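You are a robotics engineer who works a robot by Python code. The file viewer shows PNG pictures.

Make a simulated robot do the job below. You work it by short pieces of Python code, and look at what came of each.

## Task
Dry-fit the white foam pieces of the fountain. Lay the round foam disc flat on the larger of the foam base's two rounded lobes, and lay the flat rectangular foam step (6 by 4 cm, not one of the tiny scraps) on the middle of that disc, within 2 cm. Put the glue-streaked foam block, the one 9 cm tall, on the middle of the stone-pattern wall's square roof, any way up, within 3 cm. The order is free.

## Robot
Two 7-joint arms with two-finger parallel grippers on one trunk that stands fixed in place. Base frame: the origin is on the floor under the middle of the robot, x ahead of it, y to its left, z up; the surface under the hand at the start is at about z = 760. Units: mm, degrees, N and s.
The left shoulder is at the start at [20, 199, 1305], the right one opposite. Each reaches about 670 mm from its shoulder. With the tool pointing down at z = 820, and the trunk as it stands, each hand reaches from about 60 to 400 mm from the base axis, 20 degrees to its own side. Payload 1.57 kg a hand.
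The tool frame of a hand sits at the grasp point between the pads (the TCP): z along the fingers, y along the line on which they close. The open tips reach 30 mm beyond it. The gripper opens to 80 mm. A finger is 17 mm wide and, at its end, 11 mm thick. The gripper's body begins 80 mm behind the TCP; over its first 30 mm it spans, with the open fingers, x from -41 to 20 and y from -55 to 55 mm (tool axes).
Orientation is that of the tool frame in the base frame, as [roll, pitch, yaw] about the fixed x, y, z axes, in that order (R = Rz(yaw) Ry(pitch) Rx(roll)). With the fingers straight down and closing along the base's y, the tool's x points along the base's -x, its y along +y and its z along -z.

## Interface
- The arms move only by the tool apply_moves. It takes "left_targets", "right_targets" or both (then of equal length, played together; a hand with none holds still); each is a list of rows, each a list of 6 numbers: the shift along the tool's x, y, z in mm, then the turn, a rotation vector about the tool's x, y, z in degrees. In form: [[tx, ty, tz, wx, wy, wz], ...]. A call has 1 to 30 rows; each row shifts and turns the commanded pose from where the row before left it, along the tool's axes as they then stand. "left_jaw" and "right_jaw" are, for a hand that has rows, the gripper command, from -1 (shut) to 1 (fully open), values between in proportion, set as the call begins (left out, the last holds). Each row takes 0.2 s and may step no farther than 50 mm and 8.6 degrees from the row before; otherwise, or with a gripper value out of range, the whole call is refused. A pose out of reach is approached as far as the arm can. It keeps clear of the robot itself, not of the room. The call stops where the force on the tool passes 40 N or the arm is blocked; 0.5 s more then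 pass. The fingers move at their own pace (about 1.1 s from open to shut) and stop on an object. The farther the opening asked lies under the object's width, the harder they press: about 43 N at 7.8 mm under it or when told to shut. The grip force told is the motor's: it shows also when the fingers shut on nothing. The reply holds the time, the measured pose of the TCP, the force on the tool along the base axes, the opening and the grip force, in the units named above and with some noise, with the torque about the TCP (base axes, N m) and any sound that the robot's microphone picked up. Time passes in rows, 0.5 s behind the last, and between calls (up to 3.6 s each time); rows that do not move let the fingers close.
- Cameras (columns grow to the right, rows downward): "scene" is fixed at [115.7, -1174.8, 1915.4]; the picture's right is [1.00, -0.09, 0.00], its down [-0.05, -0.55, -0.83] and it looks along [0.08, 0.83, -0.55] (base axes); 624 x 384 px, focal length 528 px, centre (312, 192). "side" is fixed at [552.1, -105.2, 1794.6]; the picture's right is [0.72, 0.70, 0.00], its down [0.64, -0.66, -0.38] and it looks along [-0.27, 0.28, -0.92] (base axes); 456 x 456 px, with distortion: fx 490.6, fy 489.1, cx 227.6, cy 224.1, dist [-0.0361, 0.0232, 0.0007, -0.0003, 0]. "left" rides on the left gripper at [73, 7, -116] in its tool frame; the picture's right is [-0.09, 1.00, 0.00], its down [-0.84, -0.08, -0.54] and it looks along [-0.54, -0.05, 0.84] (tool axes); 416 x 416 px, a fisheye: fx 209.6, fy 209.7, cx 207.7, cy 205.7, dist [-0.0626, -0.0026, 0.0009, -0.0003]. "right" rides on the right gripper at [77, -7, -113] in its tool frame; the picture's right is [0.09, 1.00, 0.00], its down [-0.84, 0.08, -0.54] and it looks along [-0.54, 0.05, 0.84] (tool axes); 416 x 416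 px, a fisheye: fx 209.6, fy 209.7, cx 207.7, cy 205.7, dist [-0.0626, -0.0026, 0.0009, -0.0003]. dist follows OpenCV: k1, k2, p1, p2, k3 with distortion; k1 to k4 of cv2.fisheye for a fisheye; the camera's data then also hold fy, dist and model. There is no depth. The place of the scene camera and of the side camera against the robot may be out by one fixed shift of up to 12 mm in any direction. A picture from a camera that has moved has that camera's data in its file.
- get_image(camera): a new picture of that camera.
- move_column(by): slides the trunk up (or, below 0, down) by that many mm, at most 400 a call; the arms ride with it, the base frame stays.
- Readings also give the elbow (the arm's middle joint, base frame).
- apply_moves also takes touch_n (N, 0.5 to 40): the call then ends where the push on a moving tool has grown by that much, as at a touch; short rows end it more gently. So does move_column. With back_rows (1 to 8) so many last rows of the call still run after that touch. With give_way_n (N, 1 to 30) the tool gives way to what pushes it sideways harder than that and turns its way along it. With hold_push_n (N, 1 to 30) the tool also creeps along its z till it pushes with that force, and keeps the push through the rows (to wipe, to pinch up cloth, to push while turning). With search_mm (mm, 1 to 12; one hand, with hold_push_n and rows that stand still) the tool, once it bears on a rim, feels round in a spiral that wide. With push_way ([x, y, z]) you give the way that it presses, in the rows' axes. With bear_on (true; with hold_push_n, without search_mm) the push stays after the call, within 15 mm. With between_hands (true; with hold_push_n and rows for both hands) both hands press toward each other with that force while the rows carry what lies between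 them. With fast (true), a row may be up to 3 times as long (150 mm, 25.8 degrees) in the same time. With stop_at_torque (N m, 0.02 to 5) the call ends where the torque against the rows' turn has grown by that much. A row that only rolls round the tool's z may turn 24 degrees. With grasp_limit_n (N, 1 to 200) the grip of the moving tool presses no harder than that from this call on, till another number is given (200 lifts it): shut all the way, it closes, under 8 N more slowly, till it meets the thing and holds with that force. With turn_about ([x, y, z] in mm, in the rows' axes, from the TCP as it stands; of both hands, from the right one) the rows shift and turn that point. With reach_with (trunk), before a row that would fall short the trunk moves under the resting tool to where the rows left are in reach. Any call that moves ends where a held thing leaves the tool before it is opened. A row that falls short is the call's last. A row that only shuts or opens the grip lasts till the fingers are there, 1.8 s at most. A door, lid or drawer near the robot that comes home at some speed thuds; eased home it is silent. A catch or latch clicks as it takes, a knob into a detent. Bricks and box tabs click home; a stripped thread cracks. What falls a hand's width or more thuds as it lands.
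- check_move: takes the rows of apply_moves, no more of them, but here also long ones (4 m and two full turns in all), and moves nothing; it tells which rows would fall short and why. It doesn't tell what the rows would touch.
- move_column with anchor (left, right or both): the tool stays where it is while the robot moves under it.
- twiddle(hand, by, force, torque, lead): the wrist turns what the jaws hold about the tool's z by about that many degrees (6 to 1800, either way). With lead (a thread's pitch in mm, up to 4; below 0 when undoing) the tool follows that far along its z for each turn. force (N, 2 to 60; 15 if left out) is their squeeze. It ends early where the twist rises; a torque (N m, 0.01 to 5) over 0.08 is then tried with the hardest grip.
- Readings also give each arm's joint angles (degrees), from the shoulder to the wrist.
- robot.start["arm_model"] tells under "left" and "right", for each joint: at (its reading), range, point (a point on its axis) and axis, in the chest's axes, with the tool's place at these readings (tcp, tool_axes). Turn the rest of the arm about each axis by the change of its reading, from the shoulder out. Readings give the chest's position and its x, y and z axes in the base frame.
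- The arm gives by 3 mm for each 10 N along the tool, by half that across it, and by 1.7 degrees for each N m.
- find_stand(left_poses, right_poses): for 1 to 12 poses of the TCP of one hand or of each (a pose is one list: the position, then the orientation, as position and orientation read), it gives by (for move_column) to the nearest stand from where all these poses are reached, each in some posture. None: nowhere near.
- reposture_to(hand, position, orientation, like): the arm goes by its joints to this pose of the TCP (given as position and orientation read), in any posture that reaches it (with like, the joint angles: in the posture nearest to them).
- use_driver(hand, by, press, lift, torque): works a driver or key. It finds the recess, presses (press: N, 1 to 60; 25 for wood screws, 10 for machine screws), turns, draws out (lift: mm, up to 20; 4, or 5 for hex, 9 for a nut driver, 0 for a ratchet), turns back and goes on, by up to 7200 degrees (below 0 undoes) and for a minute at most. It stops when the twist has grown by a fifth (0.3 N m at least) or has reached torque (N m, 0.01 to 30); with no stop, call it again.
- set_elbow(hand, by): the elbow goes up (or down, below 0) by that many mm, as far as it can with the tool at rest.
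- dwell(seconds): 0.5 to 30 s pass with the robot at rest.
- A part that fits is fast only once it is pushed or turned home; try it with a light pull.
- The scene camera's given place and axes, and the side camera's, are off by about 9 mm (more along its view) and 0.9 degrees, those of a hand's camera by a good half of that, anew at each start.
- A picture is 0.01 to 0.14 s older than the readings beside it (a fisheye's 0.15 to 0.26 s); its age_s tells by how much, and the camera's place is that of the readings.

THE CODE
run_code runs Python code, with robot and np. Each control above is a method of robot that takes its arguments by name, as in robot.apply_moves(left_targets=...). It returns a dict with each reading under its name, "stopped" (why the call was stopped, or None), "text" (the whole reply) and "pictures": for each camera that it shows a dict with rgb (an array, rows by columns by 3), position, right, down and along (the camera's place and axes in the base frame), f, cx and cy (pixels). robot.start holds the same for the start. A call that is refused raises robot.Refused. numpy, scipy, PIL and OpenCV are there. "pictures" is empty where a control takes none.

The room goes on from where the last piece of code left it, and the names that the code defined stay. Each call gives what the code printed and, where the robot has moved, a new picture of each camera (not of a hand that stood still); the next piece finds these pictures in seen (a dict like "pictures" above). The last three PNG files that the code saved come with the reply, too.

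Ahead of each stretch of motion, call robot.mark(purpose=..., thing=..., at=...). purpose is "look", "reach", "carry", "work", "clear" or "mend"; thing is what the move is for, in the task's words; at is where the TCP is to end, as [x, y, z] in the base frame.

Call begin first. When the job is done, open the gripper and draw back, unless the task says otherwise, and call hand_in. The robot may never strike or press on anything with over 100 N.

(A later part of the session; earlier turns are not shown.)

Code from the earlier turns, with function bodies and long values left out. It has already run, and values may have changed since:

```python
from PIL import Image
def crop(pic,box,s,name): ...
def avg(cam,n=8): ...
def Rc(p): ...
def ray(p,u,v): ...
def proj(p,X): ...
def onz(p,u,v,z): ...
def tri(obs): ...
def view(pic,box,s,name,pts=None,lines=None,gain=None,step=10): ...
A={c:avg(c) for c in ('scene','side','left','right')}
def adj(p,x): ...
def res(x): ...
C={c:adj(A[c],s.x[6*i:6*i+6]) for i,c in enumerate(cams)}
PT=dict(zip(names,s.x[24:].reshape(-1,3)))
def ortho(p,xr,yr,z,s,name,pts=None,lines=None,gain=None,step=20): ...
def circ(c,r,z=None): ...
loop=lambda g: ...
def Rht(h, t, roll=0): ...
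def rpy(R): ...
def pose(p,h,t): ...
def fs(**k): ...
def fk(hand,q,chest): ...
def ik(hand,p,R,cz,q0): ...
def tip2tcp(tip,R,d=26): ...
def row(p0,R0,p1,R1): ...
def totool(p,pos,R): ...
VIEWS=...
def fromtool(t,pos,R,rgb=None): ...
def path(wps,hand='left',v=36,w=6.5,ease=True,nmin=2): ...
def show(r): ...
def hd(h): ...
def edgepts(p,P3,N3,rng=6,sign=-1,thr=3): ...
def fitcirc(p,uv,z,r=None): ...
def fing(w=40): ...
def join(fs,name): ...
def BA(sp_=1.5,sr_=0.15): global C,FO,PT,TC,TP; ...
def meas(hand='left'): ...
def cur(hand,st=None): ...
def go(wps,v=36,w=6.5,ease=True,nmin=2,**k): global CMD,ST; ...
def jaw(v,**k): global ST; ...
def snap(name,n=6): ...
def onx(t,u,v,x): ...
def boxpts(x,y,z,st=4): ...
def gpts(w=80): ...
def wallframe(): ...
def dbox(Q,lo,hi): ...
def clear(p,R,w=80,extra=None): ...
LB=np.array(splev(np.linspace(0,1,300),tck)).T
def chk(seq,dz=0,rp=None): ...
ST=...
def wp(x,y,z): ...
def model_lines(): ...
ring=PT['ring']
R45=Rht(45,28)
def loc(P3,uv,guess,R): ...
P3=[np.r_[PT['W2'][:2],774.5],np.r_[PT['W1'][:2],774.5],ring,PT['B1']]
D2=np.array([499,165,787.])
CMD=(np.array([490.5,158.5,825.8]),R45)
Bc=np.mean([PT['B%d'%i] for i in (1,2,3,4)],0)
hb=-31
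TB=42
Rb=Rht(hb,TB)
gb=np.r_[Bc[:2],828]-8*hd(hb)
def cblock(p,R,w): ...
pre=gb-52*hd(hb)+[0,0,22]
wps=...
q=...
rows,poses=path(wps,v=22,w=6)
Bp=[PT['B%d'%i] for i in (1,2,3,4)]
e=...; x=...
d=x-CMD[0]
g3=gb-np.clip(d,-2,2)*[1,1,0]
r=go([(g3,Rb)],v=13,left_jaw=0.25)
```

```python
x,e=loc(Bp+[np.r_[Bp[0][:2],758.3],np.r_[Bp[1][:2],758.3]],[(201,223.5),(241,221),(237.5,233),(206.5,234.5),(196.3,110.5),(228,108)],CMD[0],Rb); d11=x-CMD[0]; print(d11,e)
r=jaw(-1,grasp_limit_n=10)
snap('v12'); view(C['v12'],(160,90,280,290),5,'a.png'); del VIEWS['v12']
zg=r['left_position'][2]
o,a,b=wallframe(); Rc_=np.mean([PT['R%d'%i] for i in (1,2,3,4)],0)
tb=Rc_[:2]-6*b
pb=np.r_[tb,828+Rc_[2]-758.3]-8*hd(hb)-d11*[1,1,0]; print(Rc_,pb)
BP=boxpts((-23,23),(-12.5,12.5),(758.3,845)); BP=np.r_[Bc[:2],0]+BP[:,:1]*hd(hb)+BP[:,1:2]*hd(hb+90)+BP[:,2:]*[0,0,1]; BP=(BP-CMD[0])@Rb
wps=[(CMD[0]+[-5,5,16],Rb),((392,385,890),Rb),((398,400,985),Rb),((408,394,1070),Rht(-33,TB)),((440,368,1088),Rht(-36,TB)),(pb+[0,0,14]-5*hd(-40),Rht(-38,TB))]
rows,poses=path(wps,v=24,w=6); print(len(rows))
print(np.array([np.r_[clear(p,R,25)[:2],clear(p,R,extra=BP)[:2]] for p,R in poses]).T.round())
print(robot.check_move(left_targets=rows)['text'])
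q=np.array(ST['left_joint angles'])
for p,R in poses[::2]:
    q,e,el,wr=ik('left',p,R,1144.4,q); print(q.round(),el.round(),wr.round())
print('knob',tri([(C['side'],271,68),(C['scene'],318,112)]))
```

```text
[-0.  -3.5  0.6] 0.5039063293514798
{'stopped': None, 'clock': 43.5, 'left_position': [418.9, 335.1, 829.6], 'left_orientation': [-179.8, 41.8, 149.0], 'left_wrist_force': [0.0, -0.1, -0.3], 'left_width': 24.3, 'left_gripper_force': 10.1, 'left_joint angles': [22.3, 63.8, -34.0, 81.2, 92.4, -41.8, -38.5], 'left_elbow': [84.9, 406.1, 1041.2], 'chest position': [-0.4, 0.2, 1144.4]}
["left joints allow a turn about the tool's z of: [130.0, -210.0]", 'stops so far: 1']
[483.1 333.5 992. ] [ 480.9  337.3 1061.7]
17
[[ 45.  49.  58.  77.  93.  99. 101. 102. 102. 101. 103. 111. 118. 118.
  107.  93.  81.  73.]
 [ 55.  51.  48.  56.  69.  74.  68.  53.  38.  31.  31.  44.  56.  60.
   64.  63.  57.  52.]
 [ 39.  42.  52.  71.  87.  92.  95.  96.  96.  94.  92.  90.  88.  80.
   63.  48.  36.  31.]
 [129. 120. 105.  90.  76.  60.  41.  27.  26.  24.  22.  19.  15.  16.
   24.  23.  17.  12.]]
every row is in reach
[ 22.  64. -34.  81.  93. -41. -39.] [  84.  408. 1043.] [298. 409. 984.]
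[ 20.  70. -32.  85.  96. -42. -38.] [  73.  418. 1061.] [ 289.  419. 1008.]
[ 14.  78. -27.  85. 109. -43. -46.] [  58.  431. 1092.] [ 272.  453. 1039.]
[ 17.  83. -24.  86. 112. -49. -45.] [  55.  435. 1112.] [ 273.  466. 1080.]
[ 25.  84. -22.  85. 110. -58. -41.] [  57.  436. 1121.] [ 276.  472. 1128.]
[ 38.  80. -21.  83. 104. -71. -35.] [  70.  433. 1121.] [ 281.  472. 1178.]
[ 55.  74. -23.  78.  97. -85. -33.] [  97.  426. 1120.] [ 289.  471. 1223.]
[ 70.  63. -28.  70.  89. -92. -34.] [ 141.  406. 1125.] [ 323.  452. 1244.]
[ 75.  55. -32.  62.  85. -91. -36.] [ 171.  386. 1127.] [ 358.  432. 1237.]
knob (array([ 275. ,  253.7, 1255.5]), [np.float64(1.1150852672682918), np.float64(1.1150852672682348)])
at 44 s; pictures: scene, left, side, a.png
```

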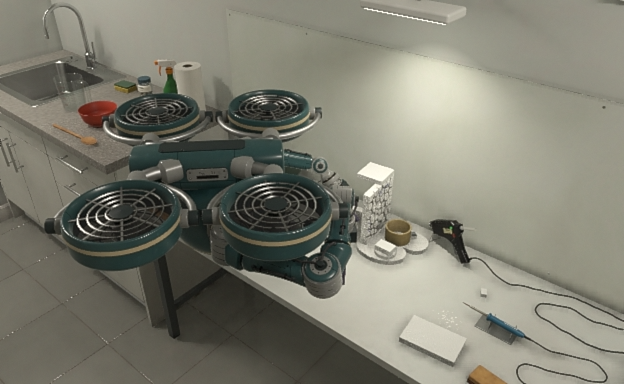

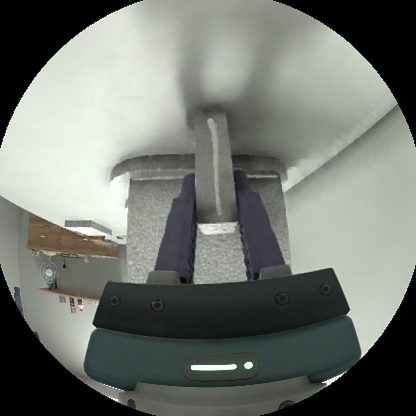

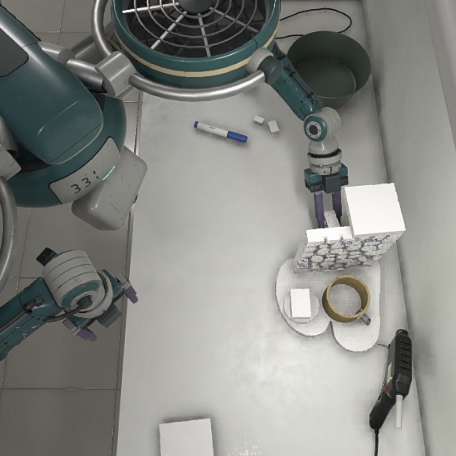

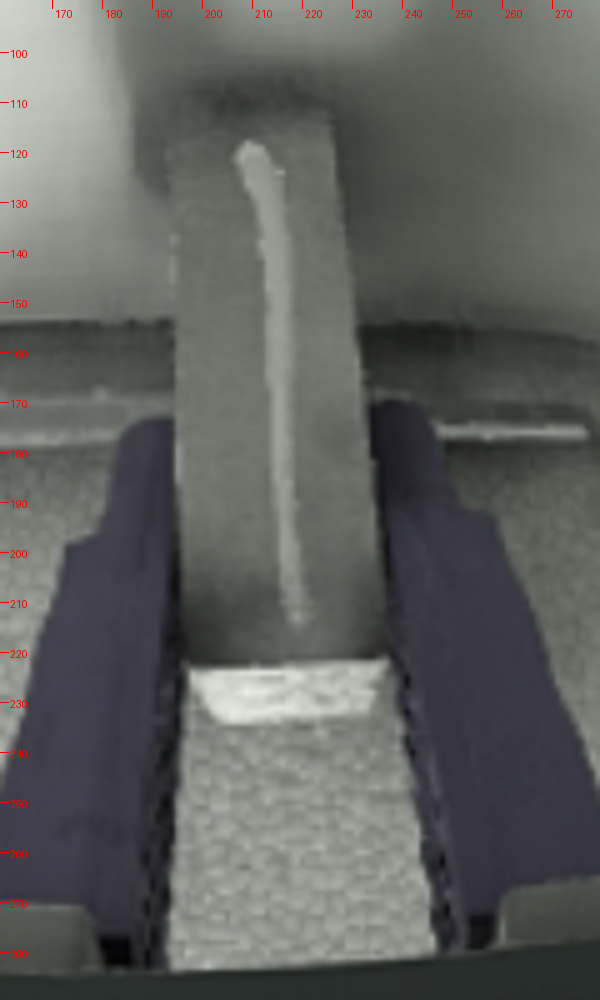

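```python
Rp=Rht(-38,TB); pb=np.r_[tb,828+Rc_[2]-758.3]-7*hd(-38)+[0,2,0]
wps=[(CMD[0]+[-5,5,16],Rb),((390,386,890),Rb),((396,401,985),Rb),((403,398,1078),Rht(-33,TB)),((440,369,1094),Rht(-36,TB)),(pb+[0,0,15]-3*hd(-40),Rp)]
rows,poses=path(wps,v=22,w=6); cl=np.array([np.r_[clear(p,R,25)[:2],clear(p,R,extra=BP)[:2]] for p,R in poses]); print(len(rows),cl[:,3])
robot.mark(purpose='carry',thing='glue-streaked foam block',at=[float(x) for x in pb])
r=go(wps,v=22,w=6)
def dense(L,n=8): 
    L=np.array(L); return np.vstack([np.linspace(L[i],L[i+1],n) for i in range(len(L)-1)])
snap('v13'); view(C['v13'],(120,40,310,250),5,'a.png',lines=[dense(loop('R'))])
S1={**C['side'],'rgb':avg('side')['rgb']}; sc={**C['scene'],'rgb':avg('scene')['rgb']}
view(S1,(320,130,430,250),8,'b.png'); view(sc,(335,110,415,200),11,'c.png')
```

```text
19 [129.  120.7 106.5  92.2  80.1  66.6  50.   34.5  27.9  27.4  26.4  25.3
  23.8  23.3  24.5  28.   30.1  25.8  18.2  13. ]
{'stopped': None, 'clock': 47.8, 'left_position': [481.2, 337.0, 1077.5], 'left_orientation': [-179.9, 41.9, 142.1], 'left_wrist_force': [-0.1, -0.5, -0.7], 'left_width': 24.2, 'left_gripper_force': 9.8, 'left_joint angles': [75.1, 50.6, -30.0, 59.5, 80.7, -91.4, -36.9], 'left_elbow': [181.3, 377.5, 1125.3], 'chest position': [-0.4, 0.2, 1144.4]}
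["left joints allow a turn about the tool's z of: [130.0, -210.0]", 'stops so far: 1']
rows 19 err [ 1.3 -0.9  0.8] [0.  0.1 0. ]
at 48 s; pictures: scene, left, side, a.png, b.png, c.png
```

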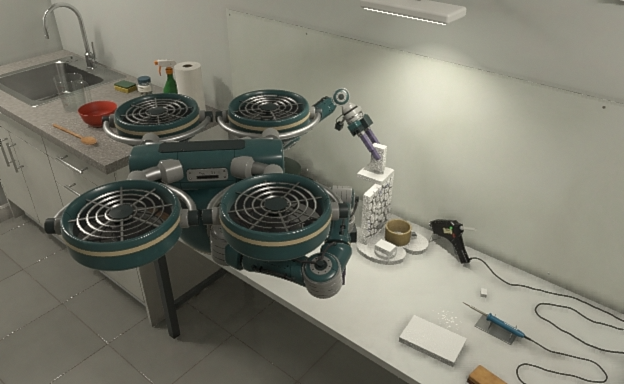

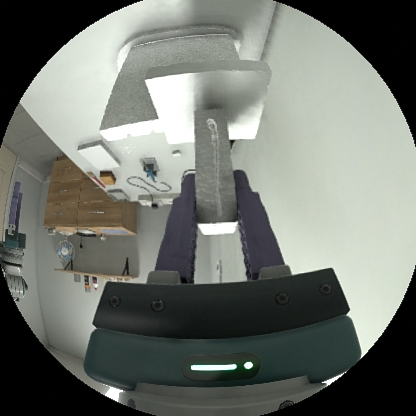

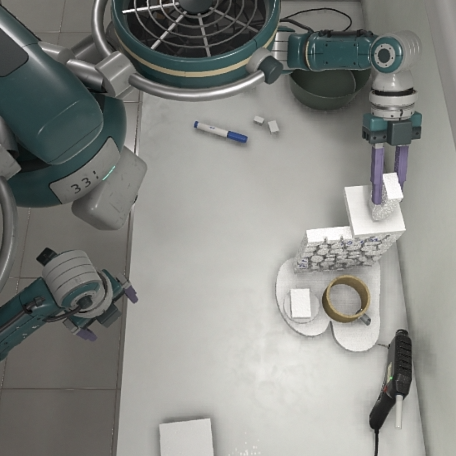

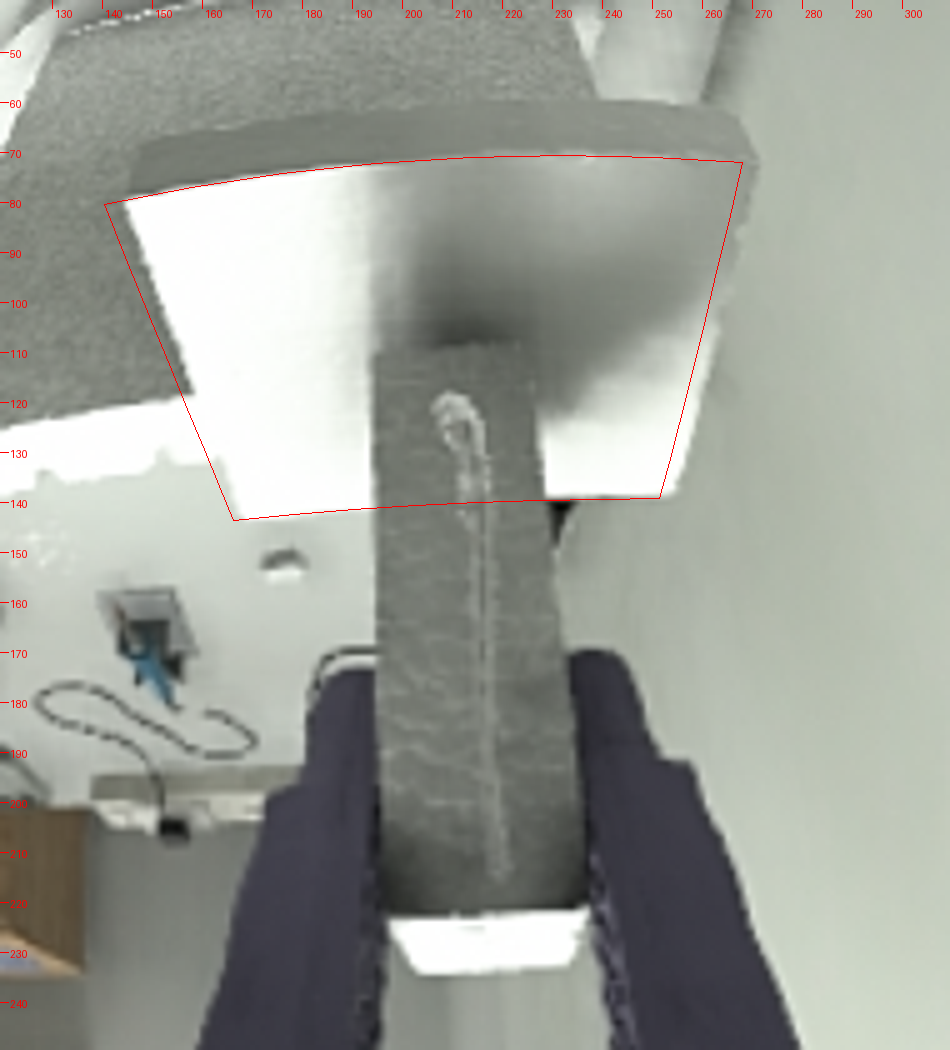

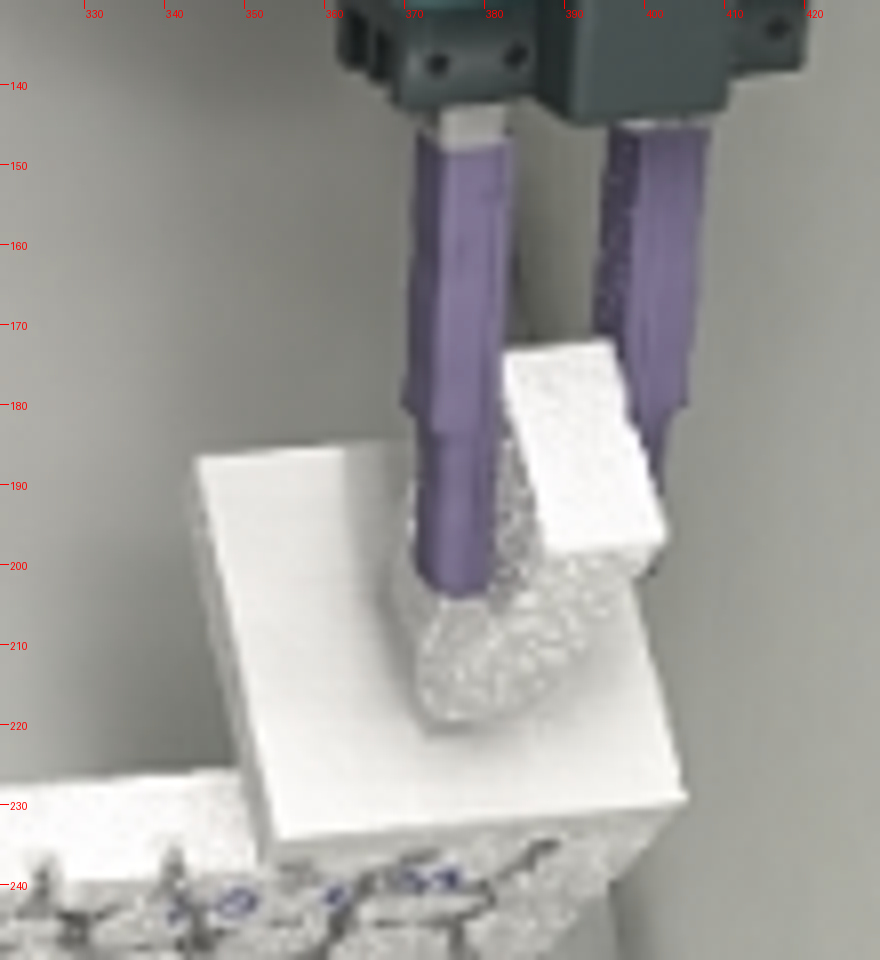

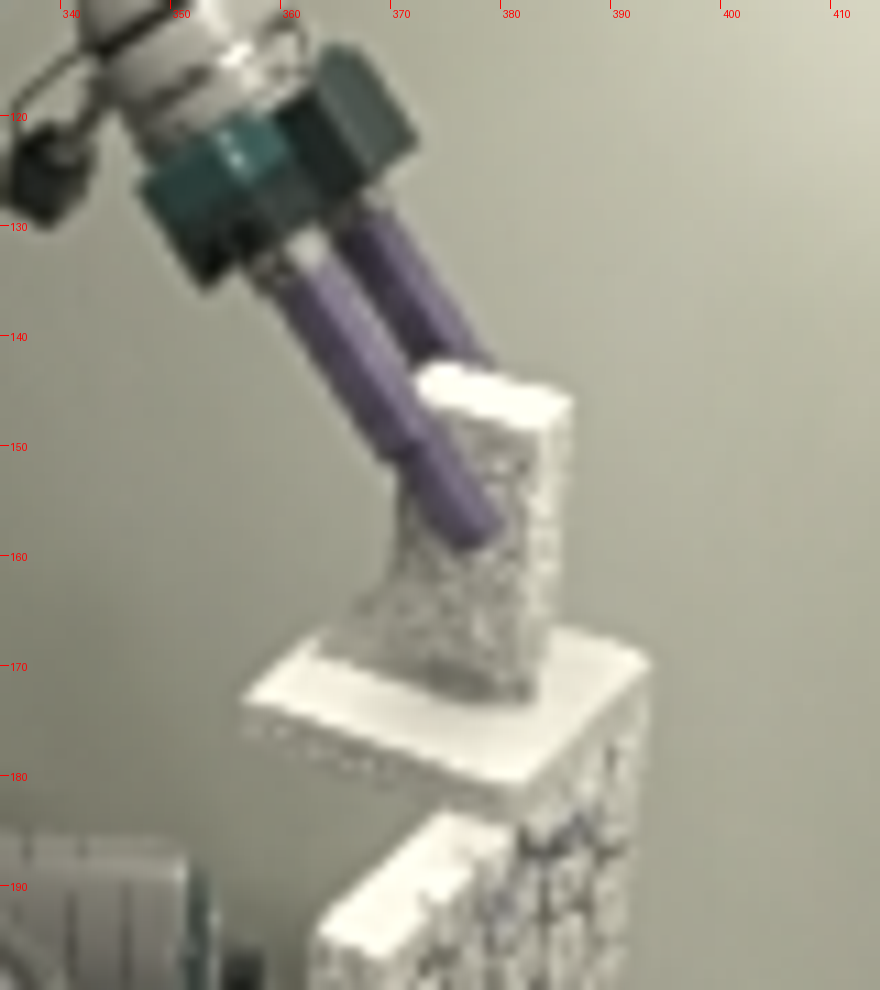

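```python
RPt=[PT['R%d'%i] for i in (1,2,3,4)]
x,e=loc(RPt,[(144.5,79.3),(271.5,72),(254.8,138.5),(168.3,143)],CMD[0],Rp); d13=x-CMD[0]; print(d13,e)
pf=pb+np.r_[1.0*a,0]+[0,0,d11[2]-d13[2]]; print(pf)
r=go([(pf+[0,0,6],Rp),(pf+[0,0,-1],Rp)],v=1.5,ease=False,touch_n=1.2)
snap('v14'); view(C['v14'],(120,40,310,250),5,'a.png',lines=[dense(loop('R'))])
sc={**C['scene'],'rgb':avg('scene')['rgb']}; view(sc,(335,110,415,200),11,'c.png',pts=RPt)
```

```text
[-1.8 -2.4  0.4] 0.3760397040753812
[ 482.8  336.7 1062. ]
{'stopped': "stopped in row 11 (left hand): the force on the tool changed by as much as was asked; the commanded pose now lies on the row's line, as far along as the tool got", 'clock': 50.4, 'left_position': [483.1, 336.3, 1064.3], 'left_orientation': [-180.0, 42.0, 142.2], 'left_wrist_force': [-1.0, 0.5, 1.0], 'left_width': 24.2, 'left_gripper_force': 10.0, 'left_joint angles': [72.7, 50.7, -29.6, 60.2, 80.8, -89.7, -37.3], 'left_elbow': [180.8, 375.7, 1119.1], 'chest position': [-0.4, 0.2, 1144.4]}
["left joints allow a turn about the tool's z of: [130.0, -210.0]", 'stops so far: 1', "stopped in row 11 (left hand): the force on the tool changed by as much as was asked; the commanded pose now lies on the row's line, as far along as the tool got"]
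rows 11 err [ 0.3 -0.4  3.3] [-0.   0.   0.2]
at 50 s; pictures: scene, left, side, a.png, c.png
```

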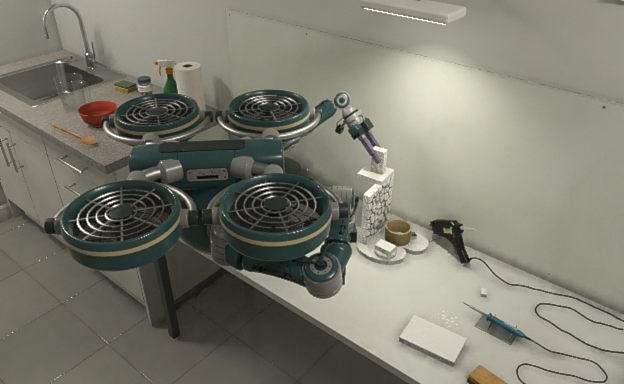

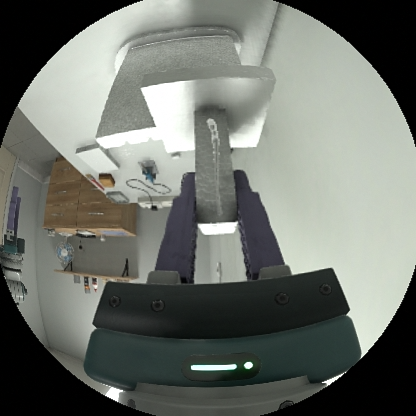

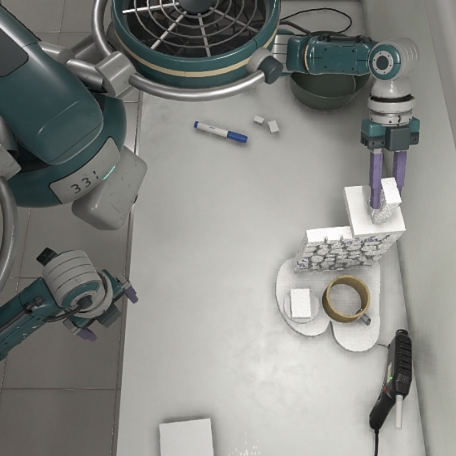

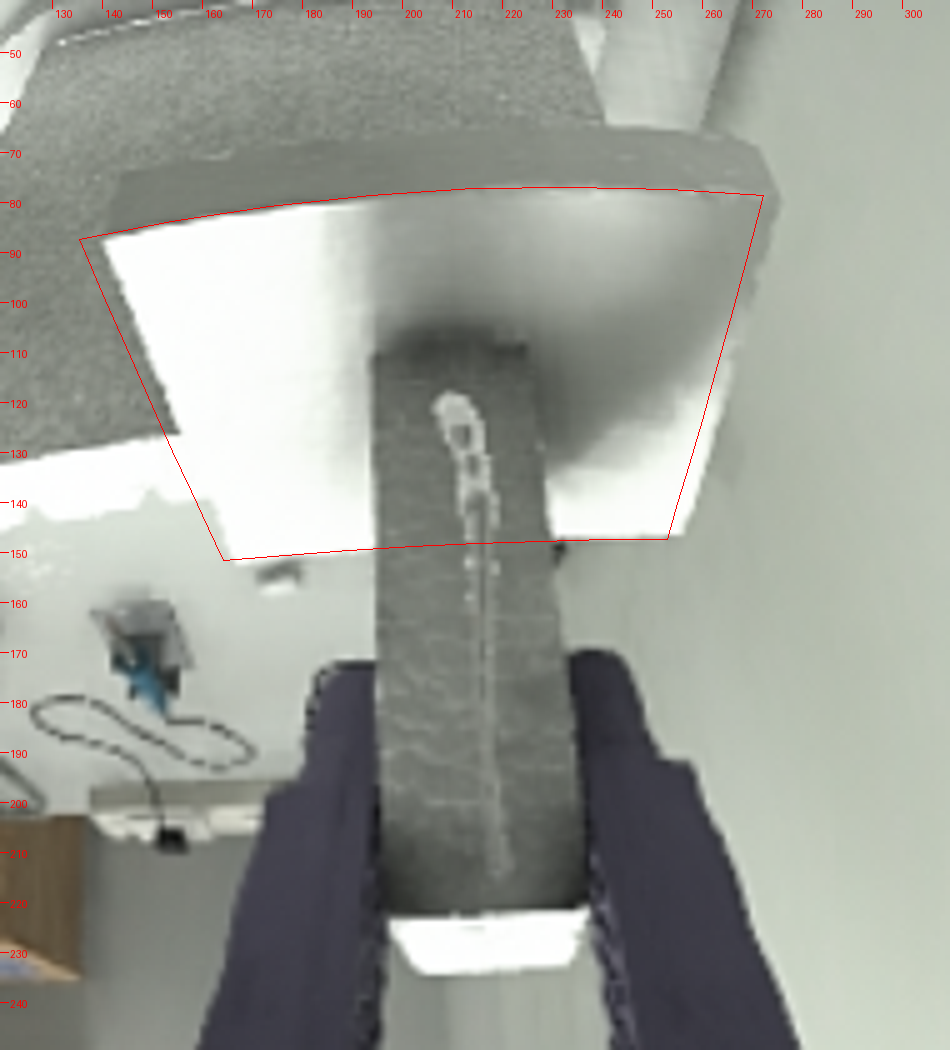

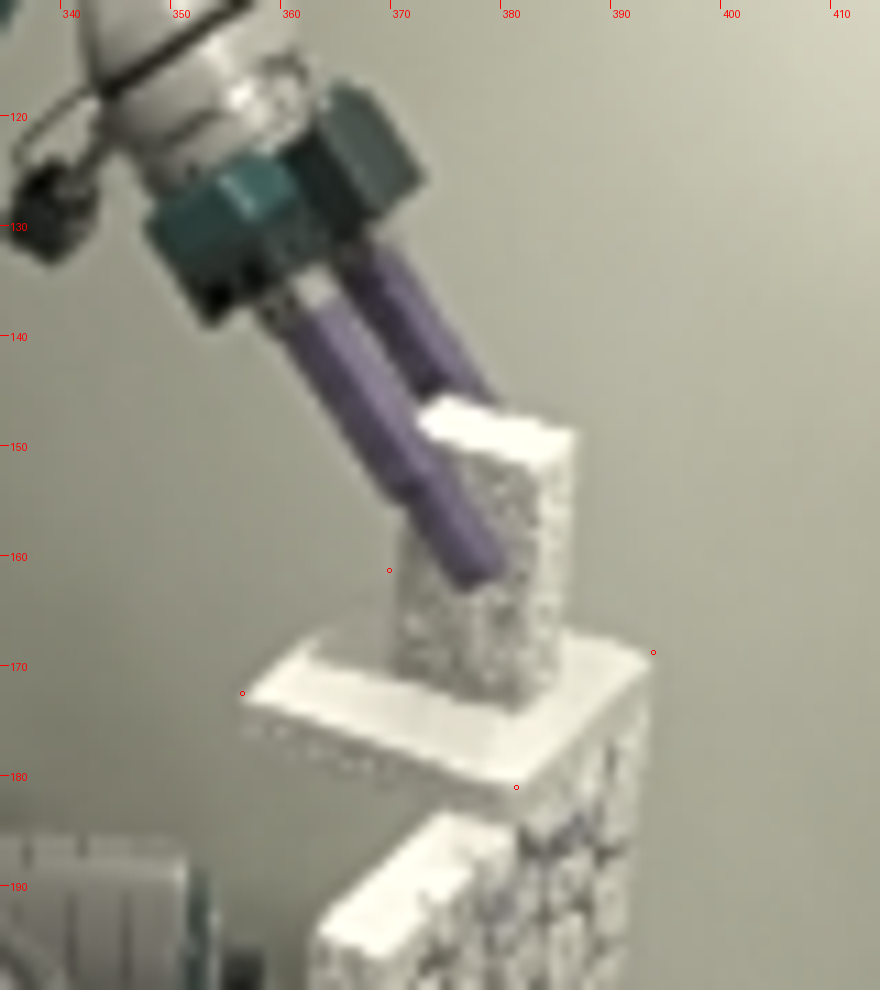

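```python
CMD=(CMD[0],Rp)
end=CMD[0]-125*hd(-39)+[0,0,18]
robot.mark(purpose='clear',thing='glue-streaked foam block',at=[float(x) for x in end])
r=jaw(1)
if r['left_width']>70:
    r=go([(end,Rp)],v=20)
snap('v15'); view(C['v15'],(120,40,310,250),5,'a.png')
S1={**C['side'],'rgb':avg('side')['rgb']}; sc={**C['scene'],'rgb':avg('scene')['rgb']}
view(S1,(265,160,415,360),6,'b.png',gain=(100,255)); view(sc,(335,130,435,275),8,'c.png')
```

```text
{'stopped': None, 'clock': 51.6, 'left_position': [483.3, 335.5, 1066.1], 'left_orientation': [-179.8, 42.1, 142.2], 'left_wrist_force': [-0.6, 0.5, -0.7], 'left_width': 79.6, 'left_gripper_force': 0.0, 'left_joint angles': [73.0, 50.4, -29.8, 59.6, 80.7, -89.7, -37.5], 'left_elbow': [181.4, 371.4, 1118.6], 'chest position': [-0.4, 0.2, 1144.4]}
["left joints allow a turn about the tool's z of: [130.0, -210.0]", 'stops so far: 1']
{'stopped': None, 'clock': 53.7, 'left_position': [384.7, 413.3, 1084.6], 'left_orientation': [-179.8, 42.0, 142.2], 'left_wrist_force': [-0.8, 0.6, 0.2], 'left_width': 79.6, 'left_gripper_force': 0.0, 'left_joint angles': [58.7, 72.3, -17.7, 70.2, 96.2, -96.1, -42.1], 'left_elbow': [102.3, 424.3, 1123.2], 'chest position': [-0.4, 0.2, 1144.4]}
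["left joints allow a turn about the tool's z of: [130.0, -210.0]", 'stops so far: 1']
rows 8 err [-1.3 -1.7  2.3] [-0.1  0.1  0.1]
at 54 s; pictures: scene, left, side, a.png, b.png, c.png
```

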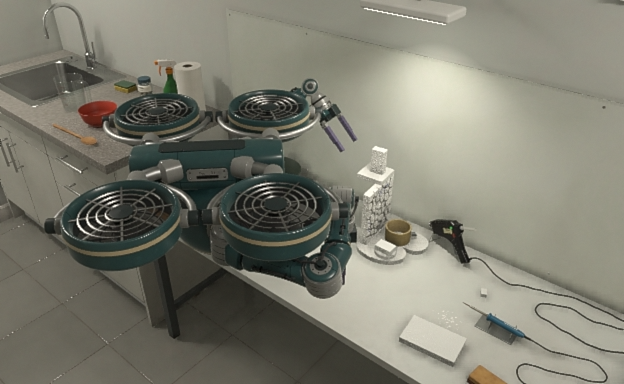

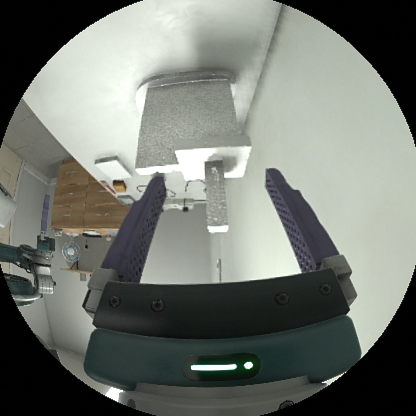

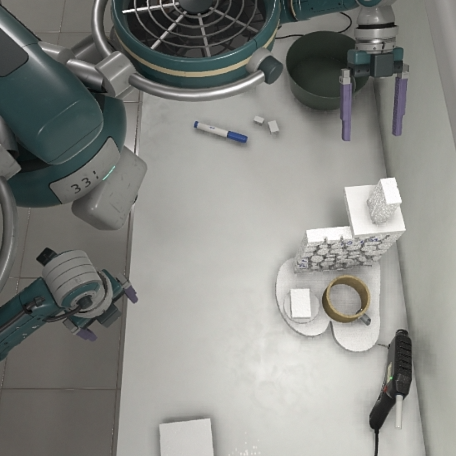

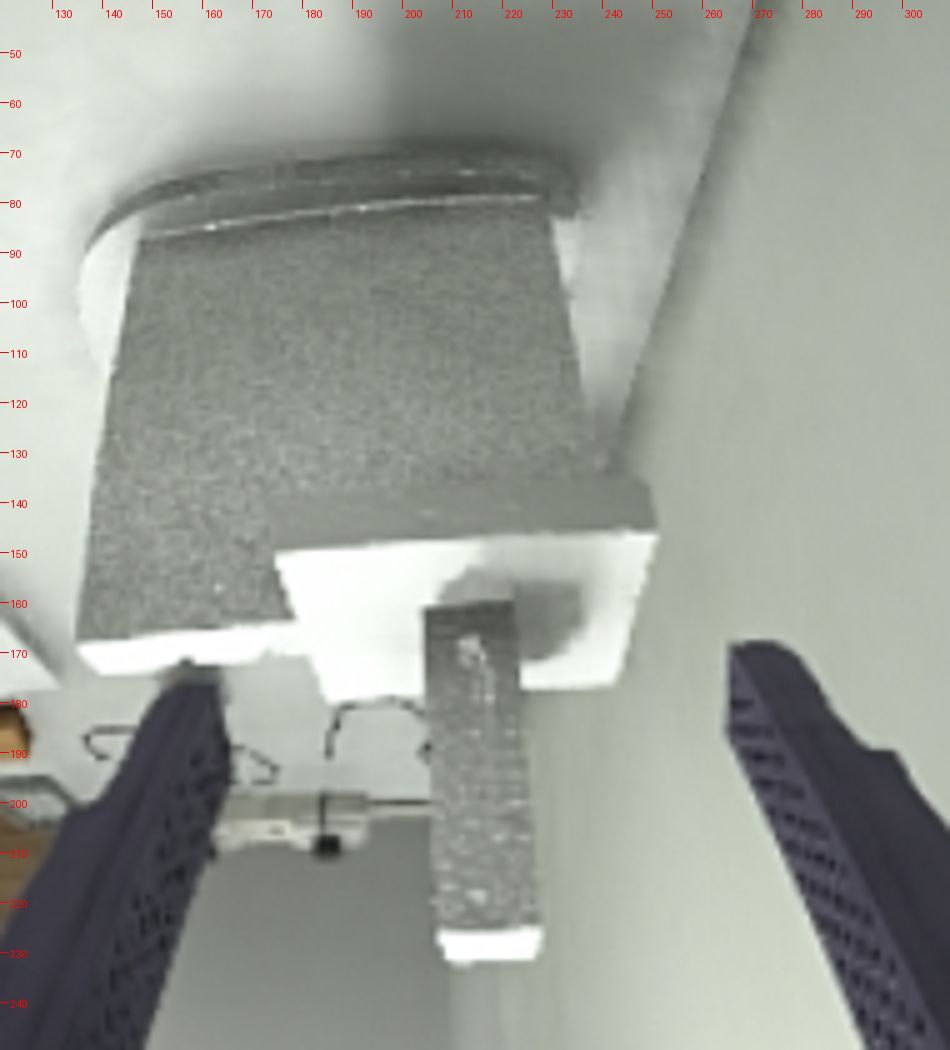

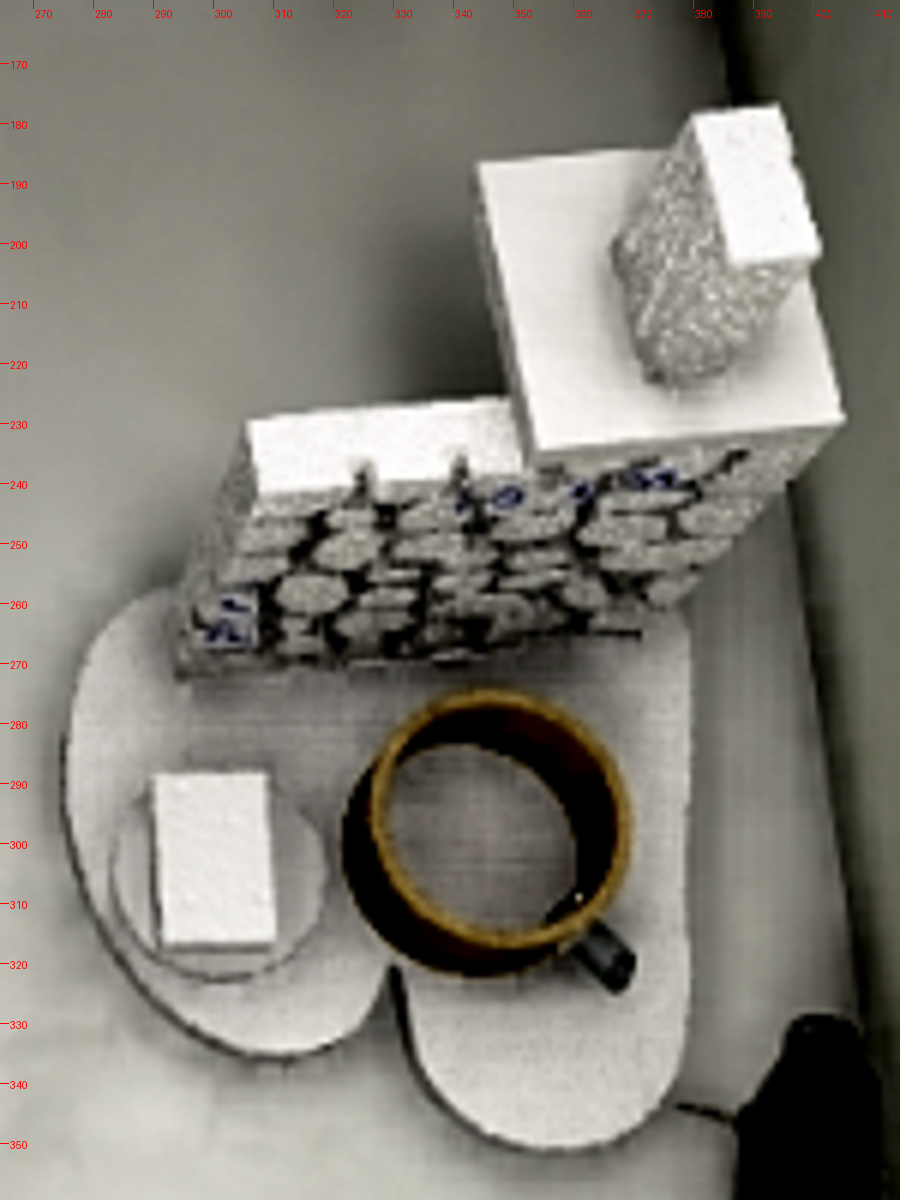

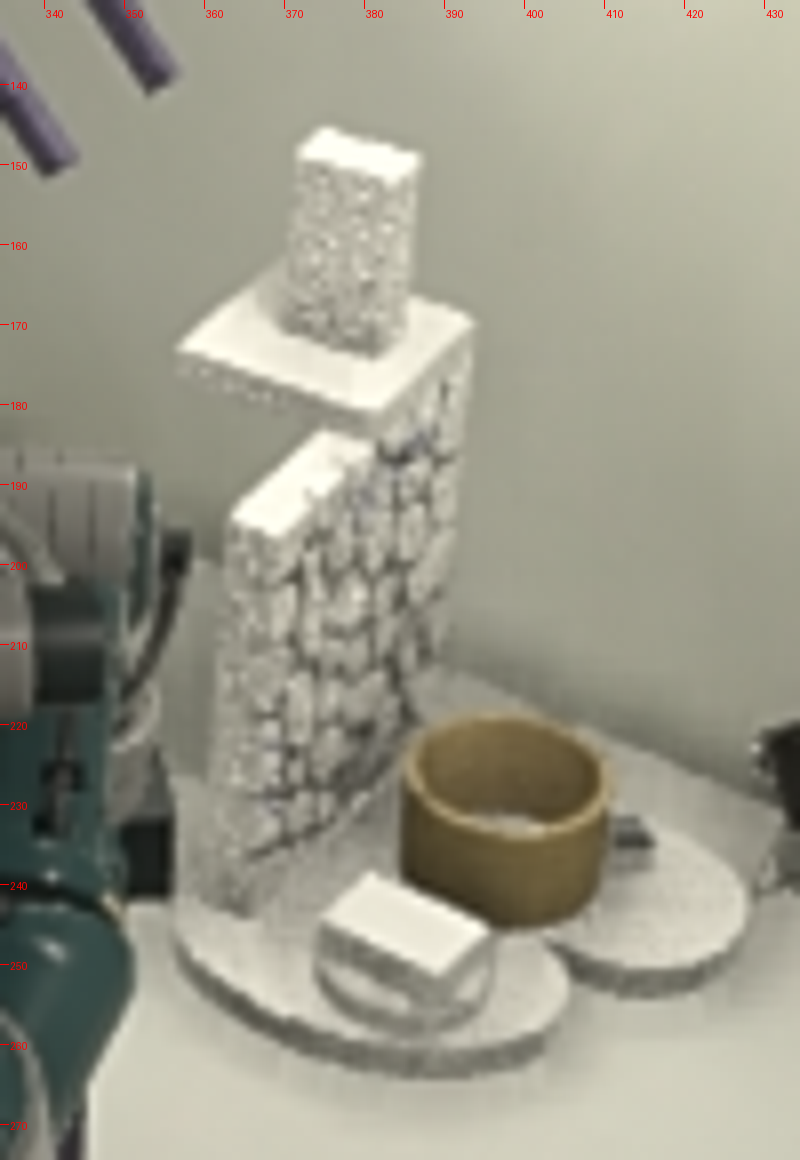

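```python
bt=tri([(C['side'],390.3,190.2),(C['scene'],379.3,148.7)])[0]; st=tri([(C['side'],300.3,302.5),(C['scene'],385,245)])[0]
print('block top',bt,'off',np.linalg.norm(bt[:2]-Rc_[:2]))
print('step top',st,'off',np.linalg.norm(st[:2]-D2[:2]),'disc edge margin',np.linalg.norm(LB-D2[:2],axis=1).min()-36.5)
Image.fromarray(np.hstack([A['side']['rgb'],S1['rgb']])).save('a.png')
```

```text
block top [ 489.1  328.5 1079.7] off 7.774773424044355
step top [493.5 161.7 806.7] off 4.20545416864074 disc edge margin 3.2179106386443266
at 54 s; pictures: a.png
```

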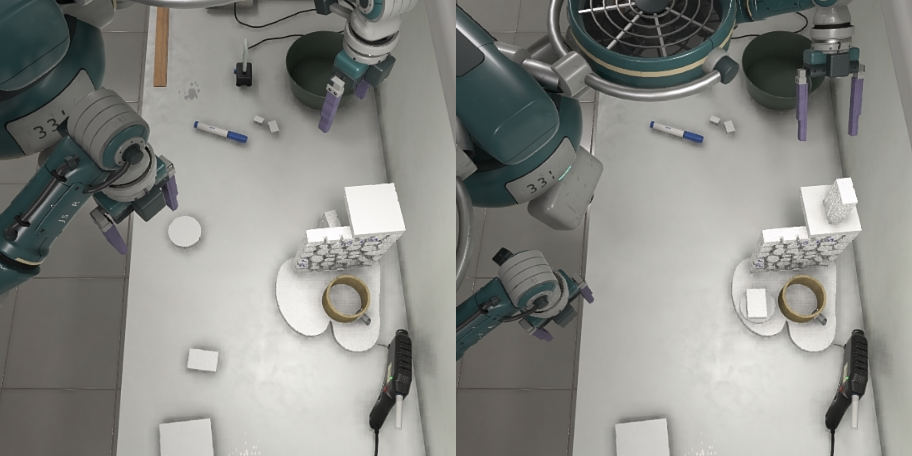

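Request:
hand_in()

```text
Handed in.
```

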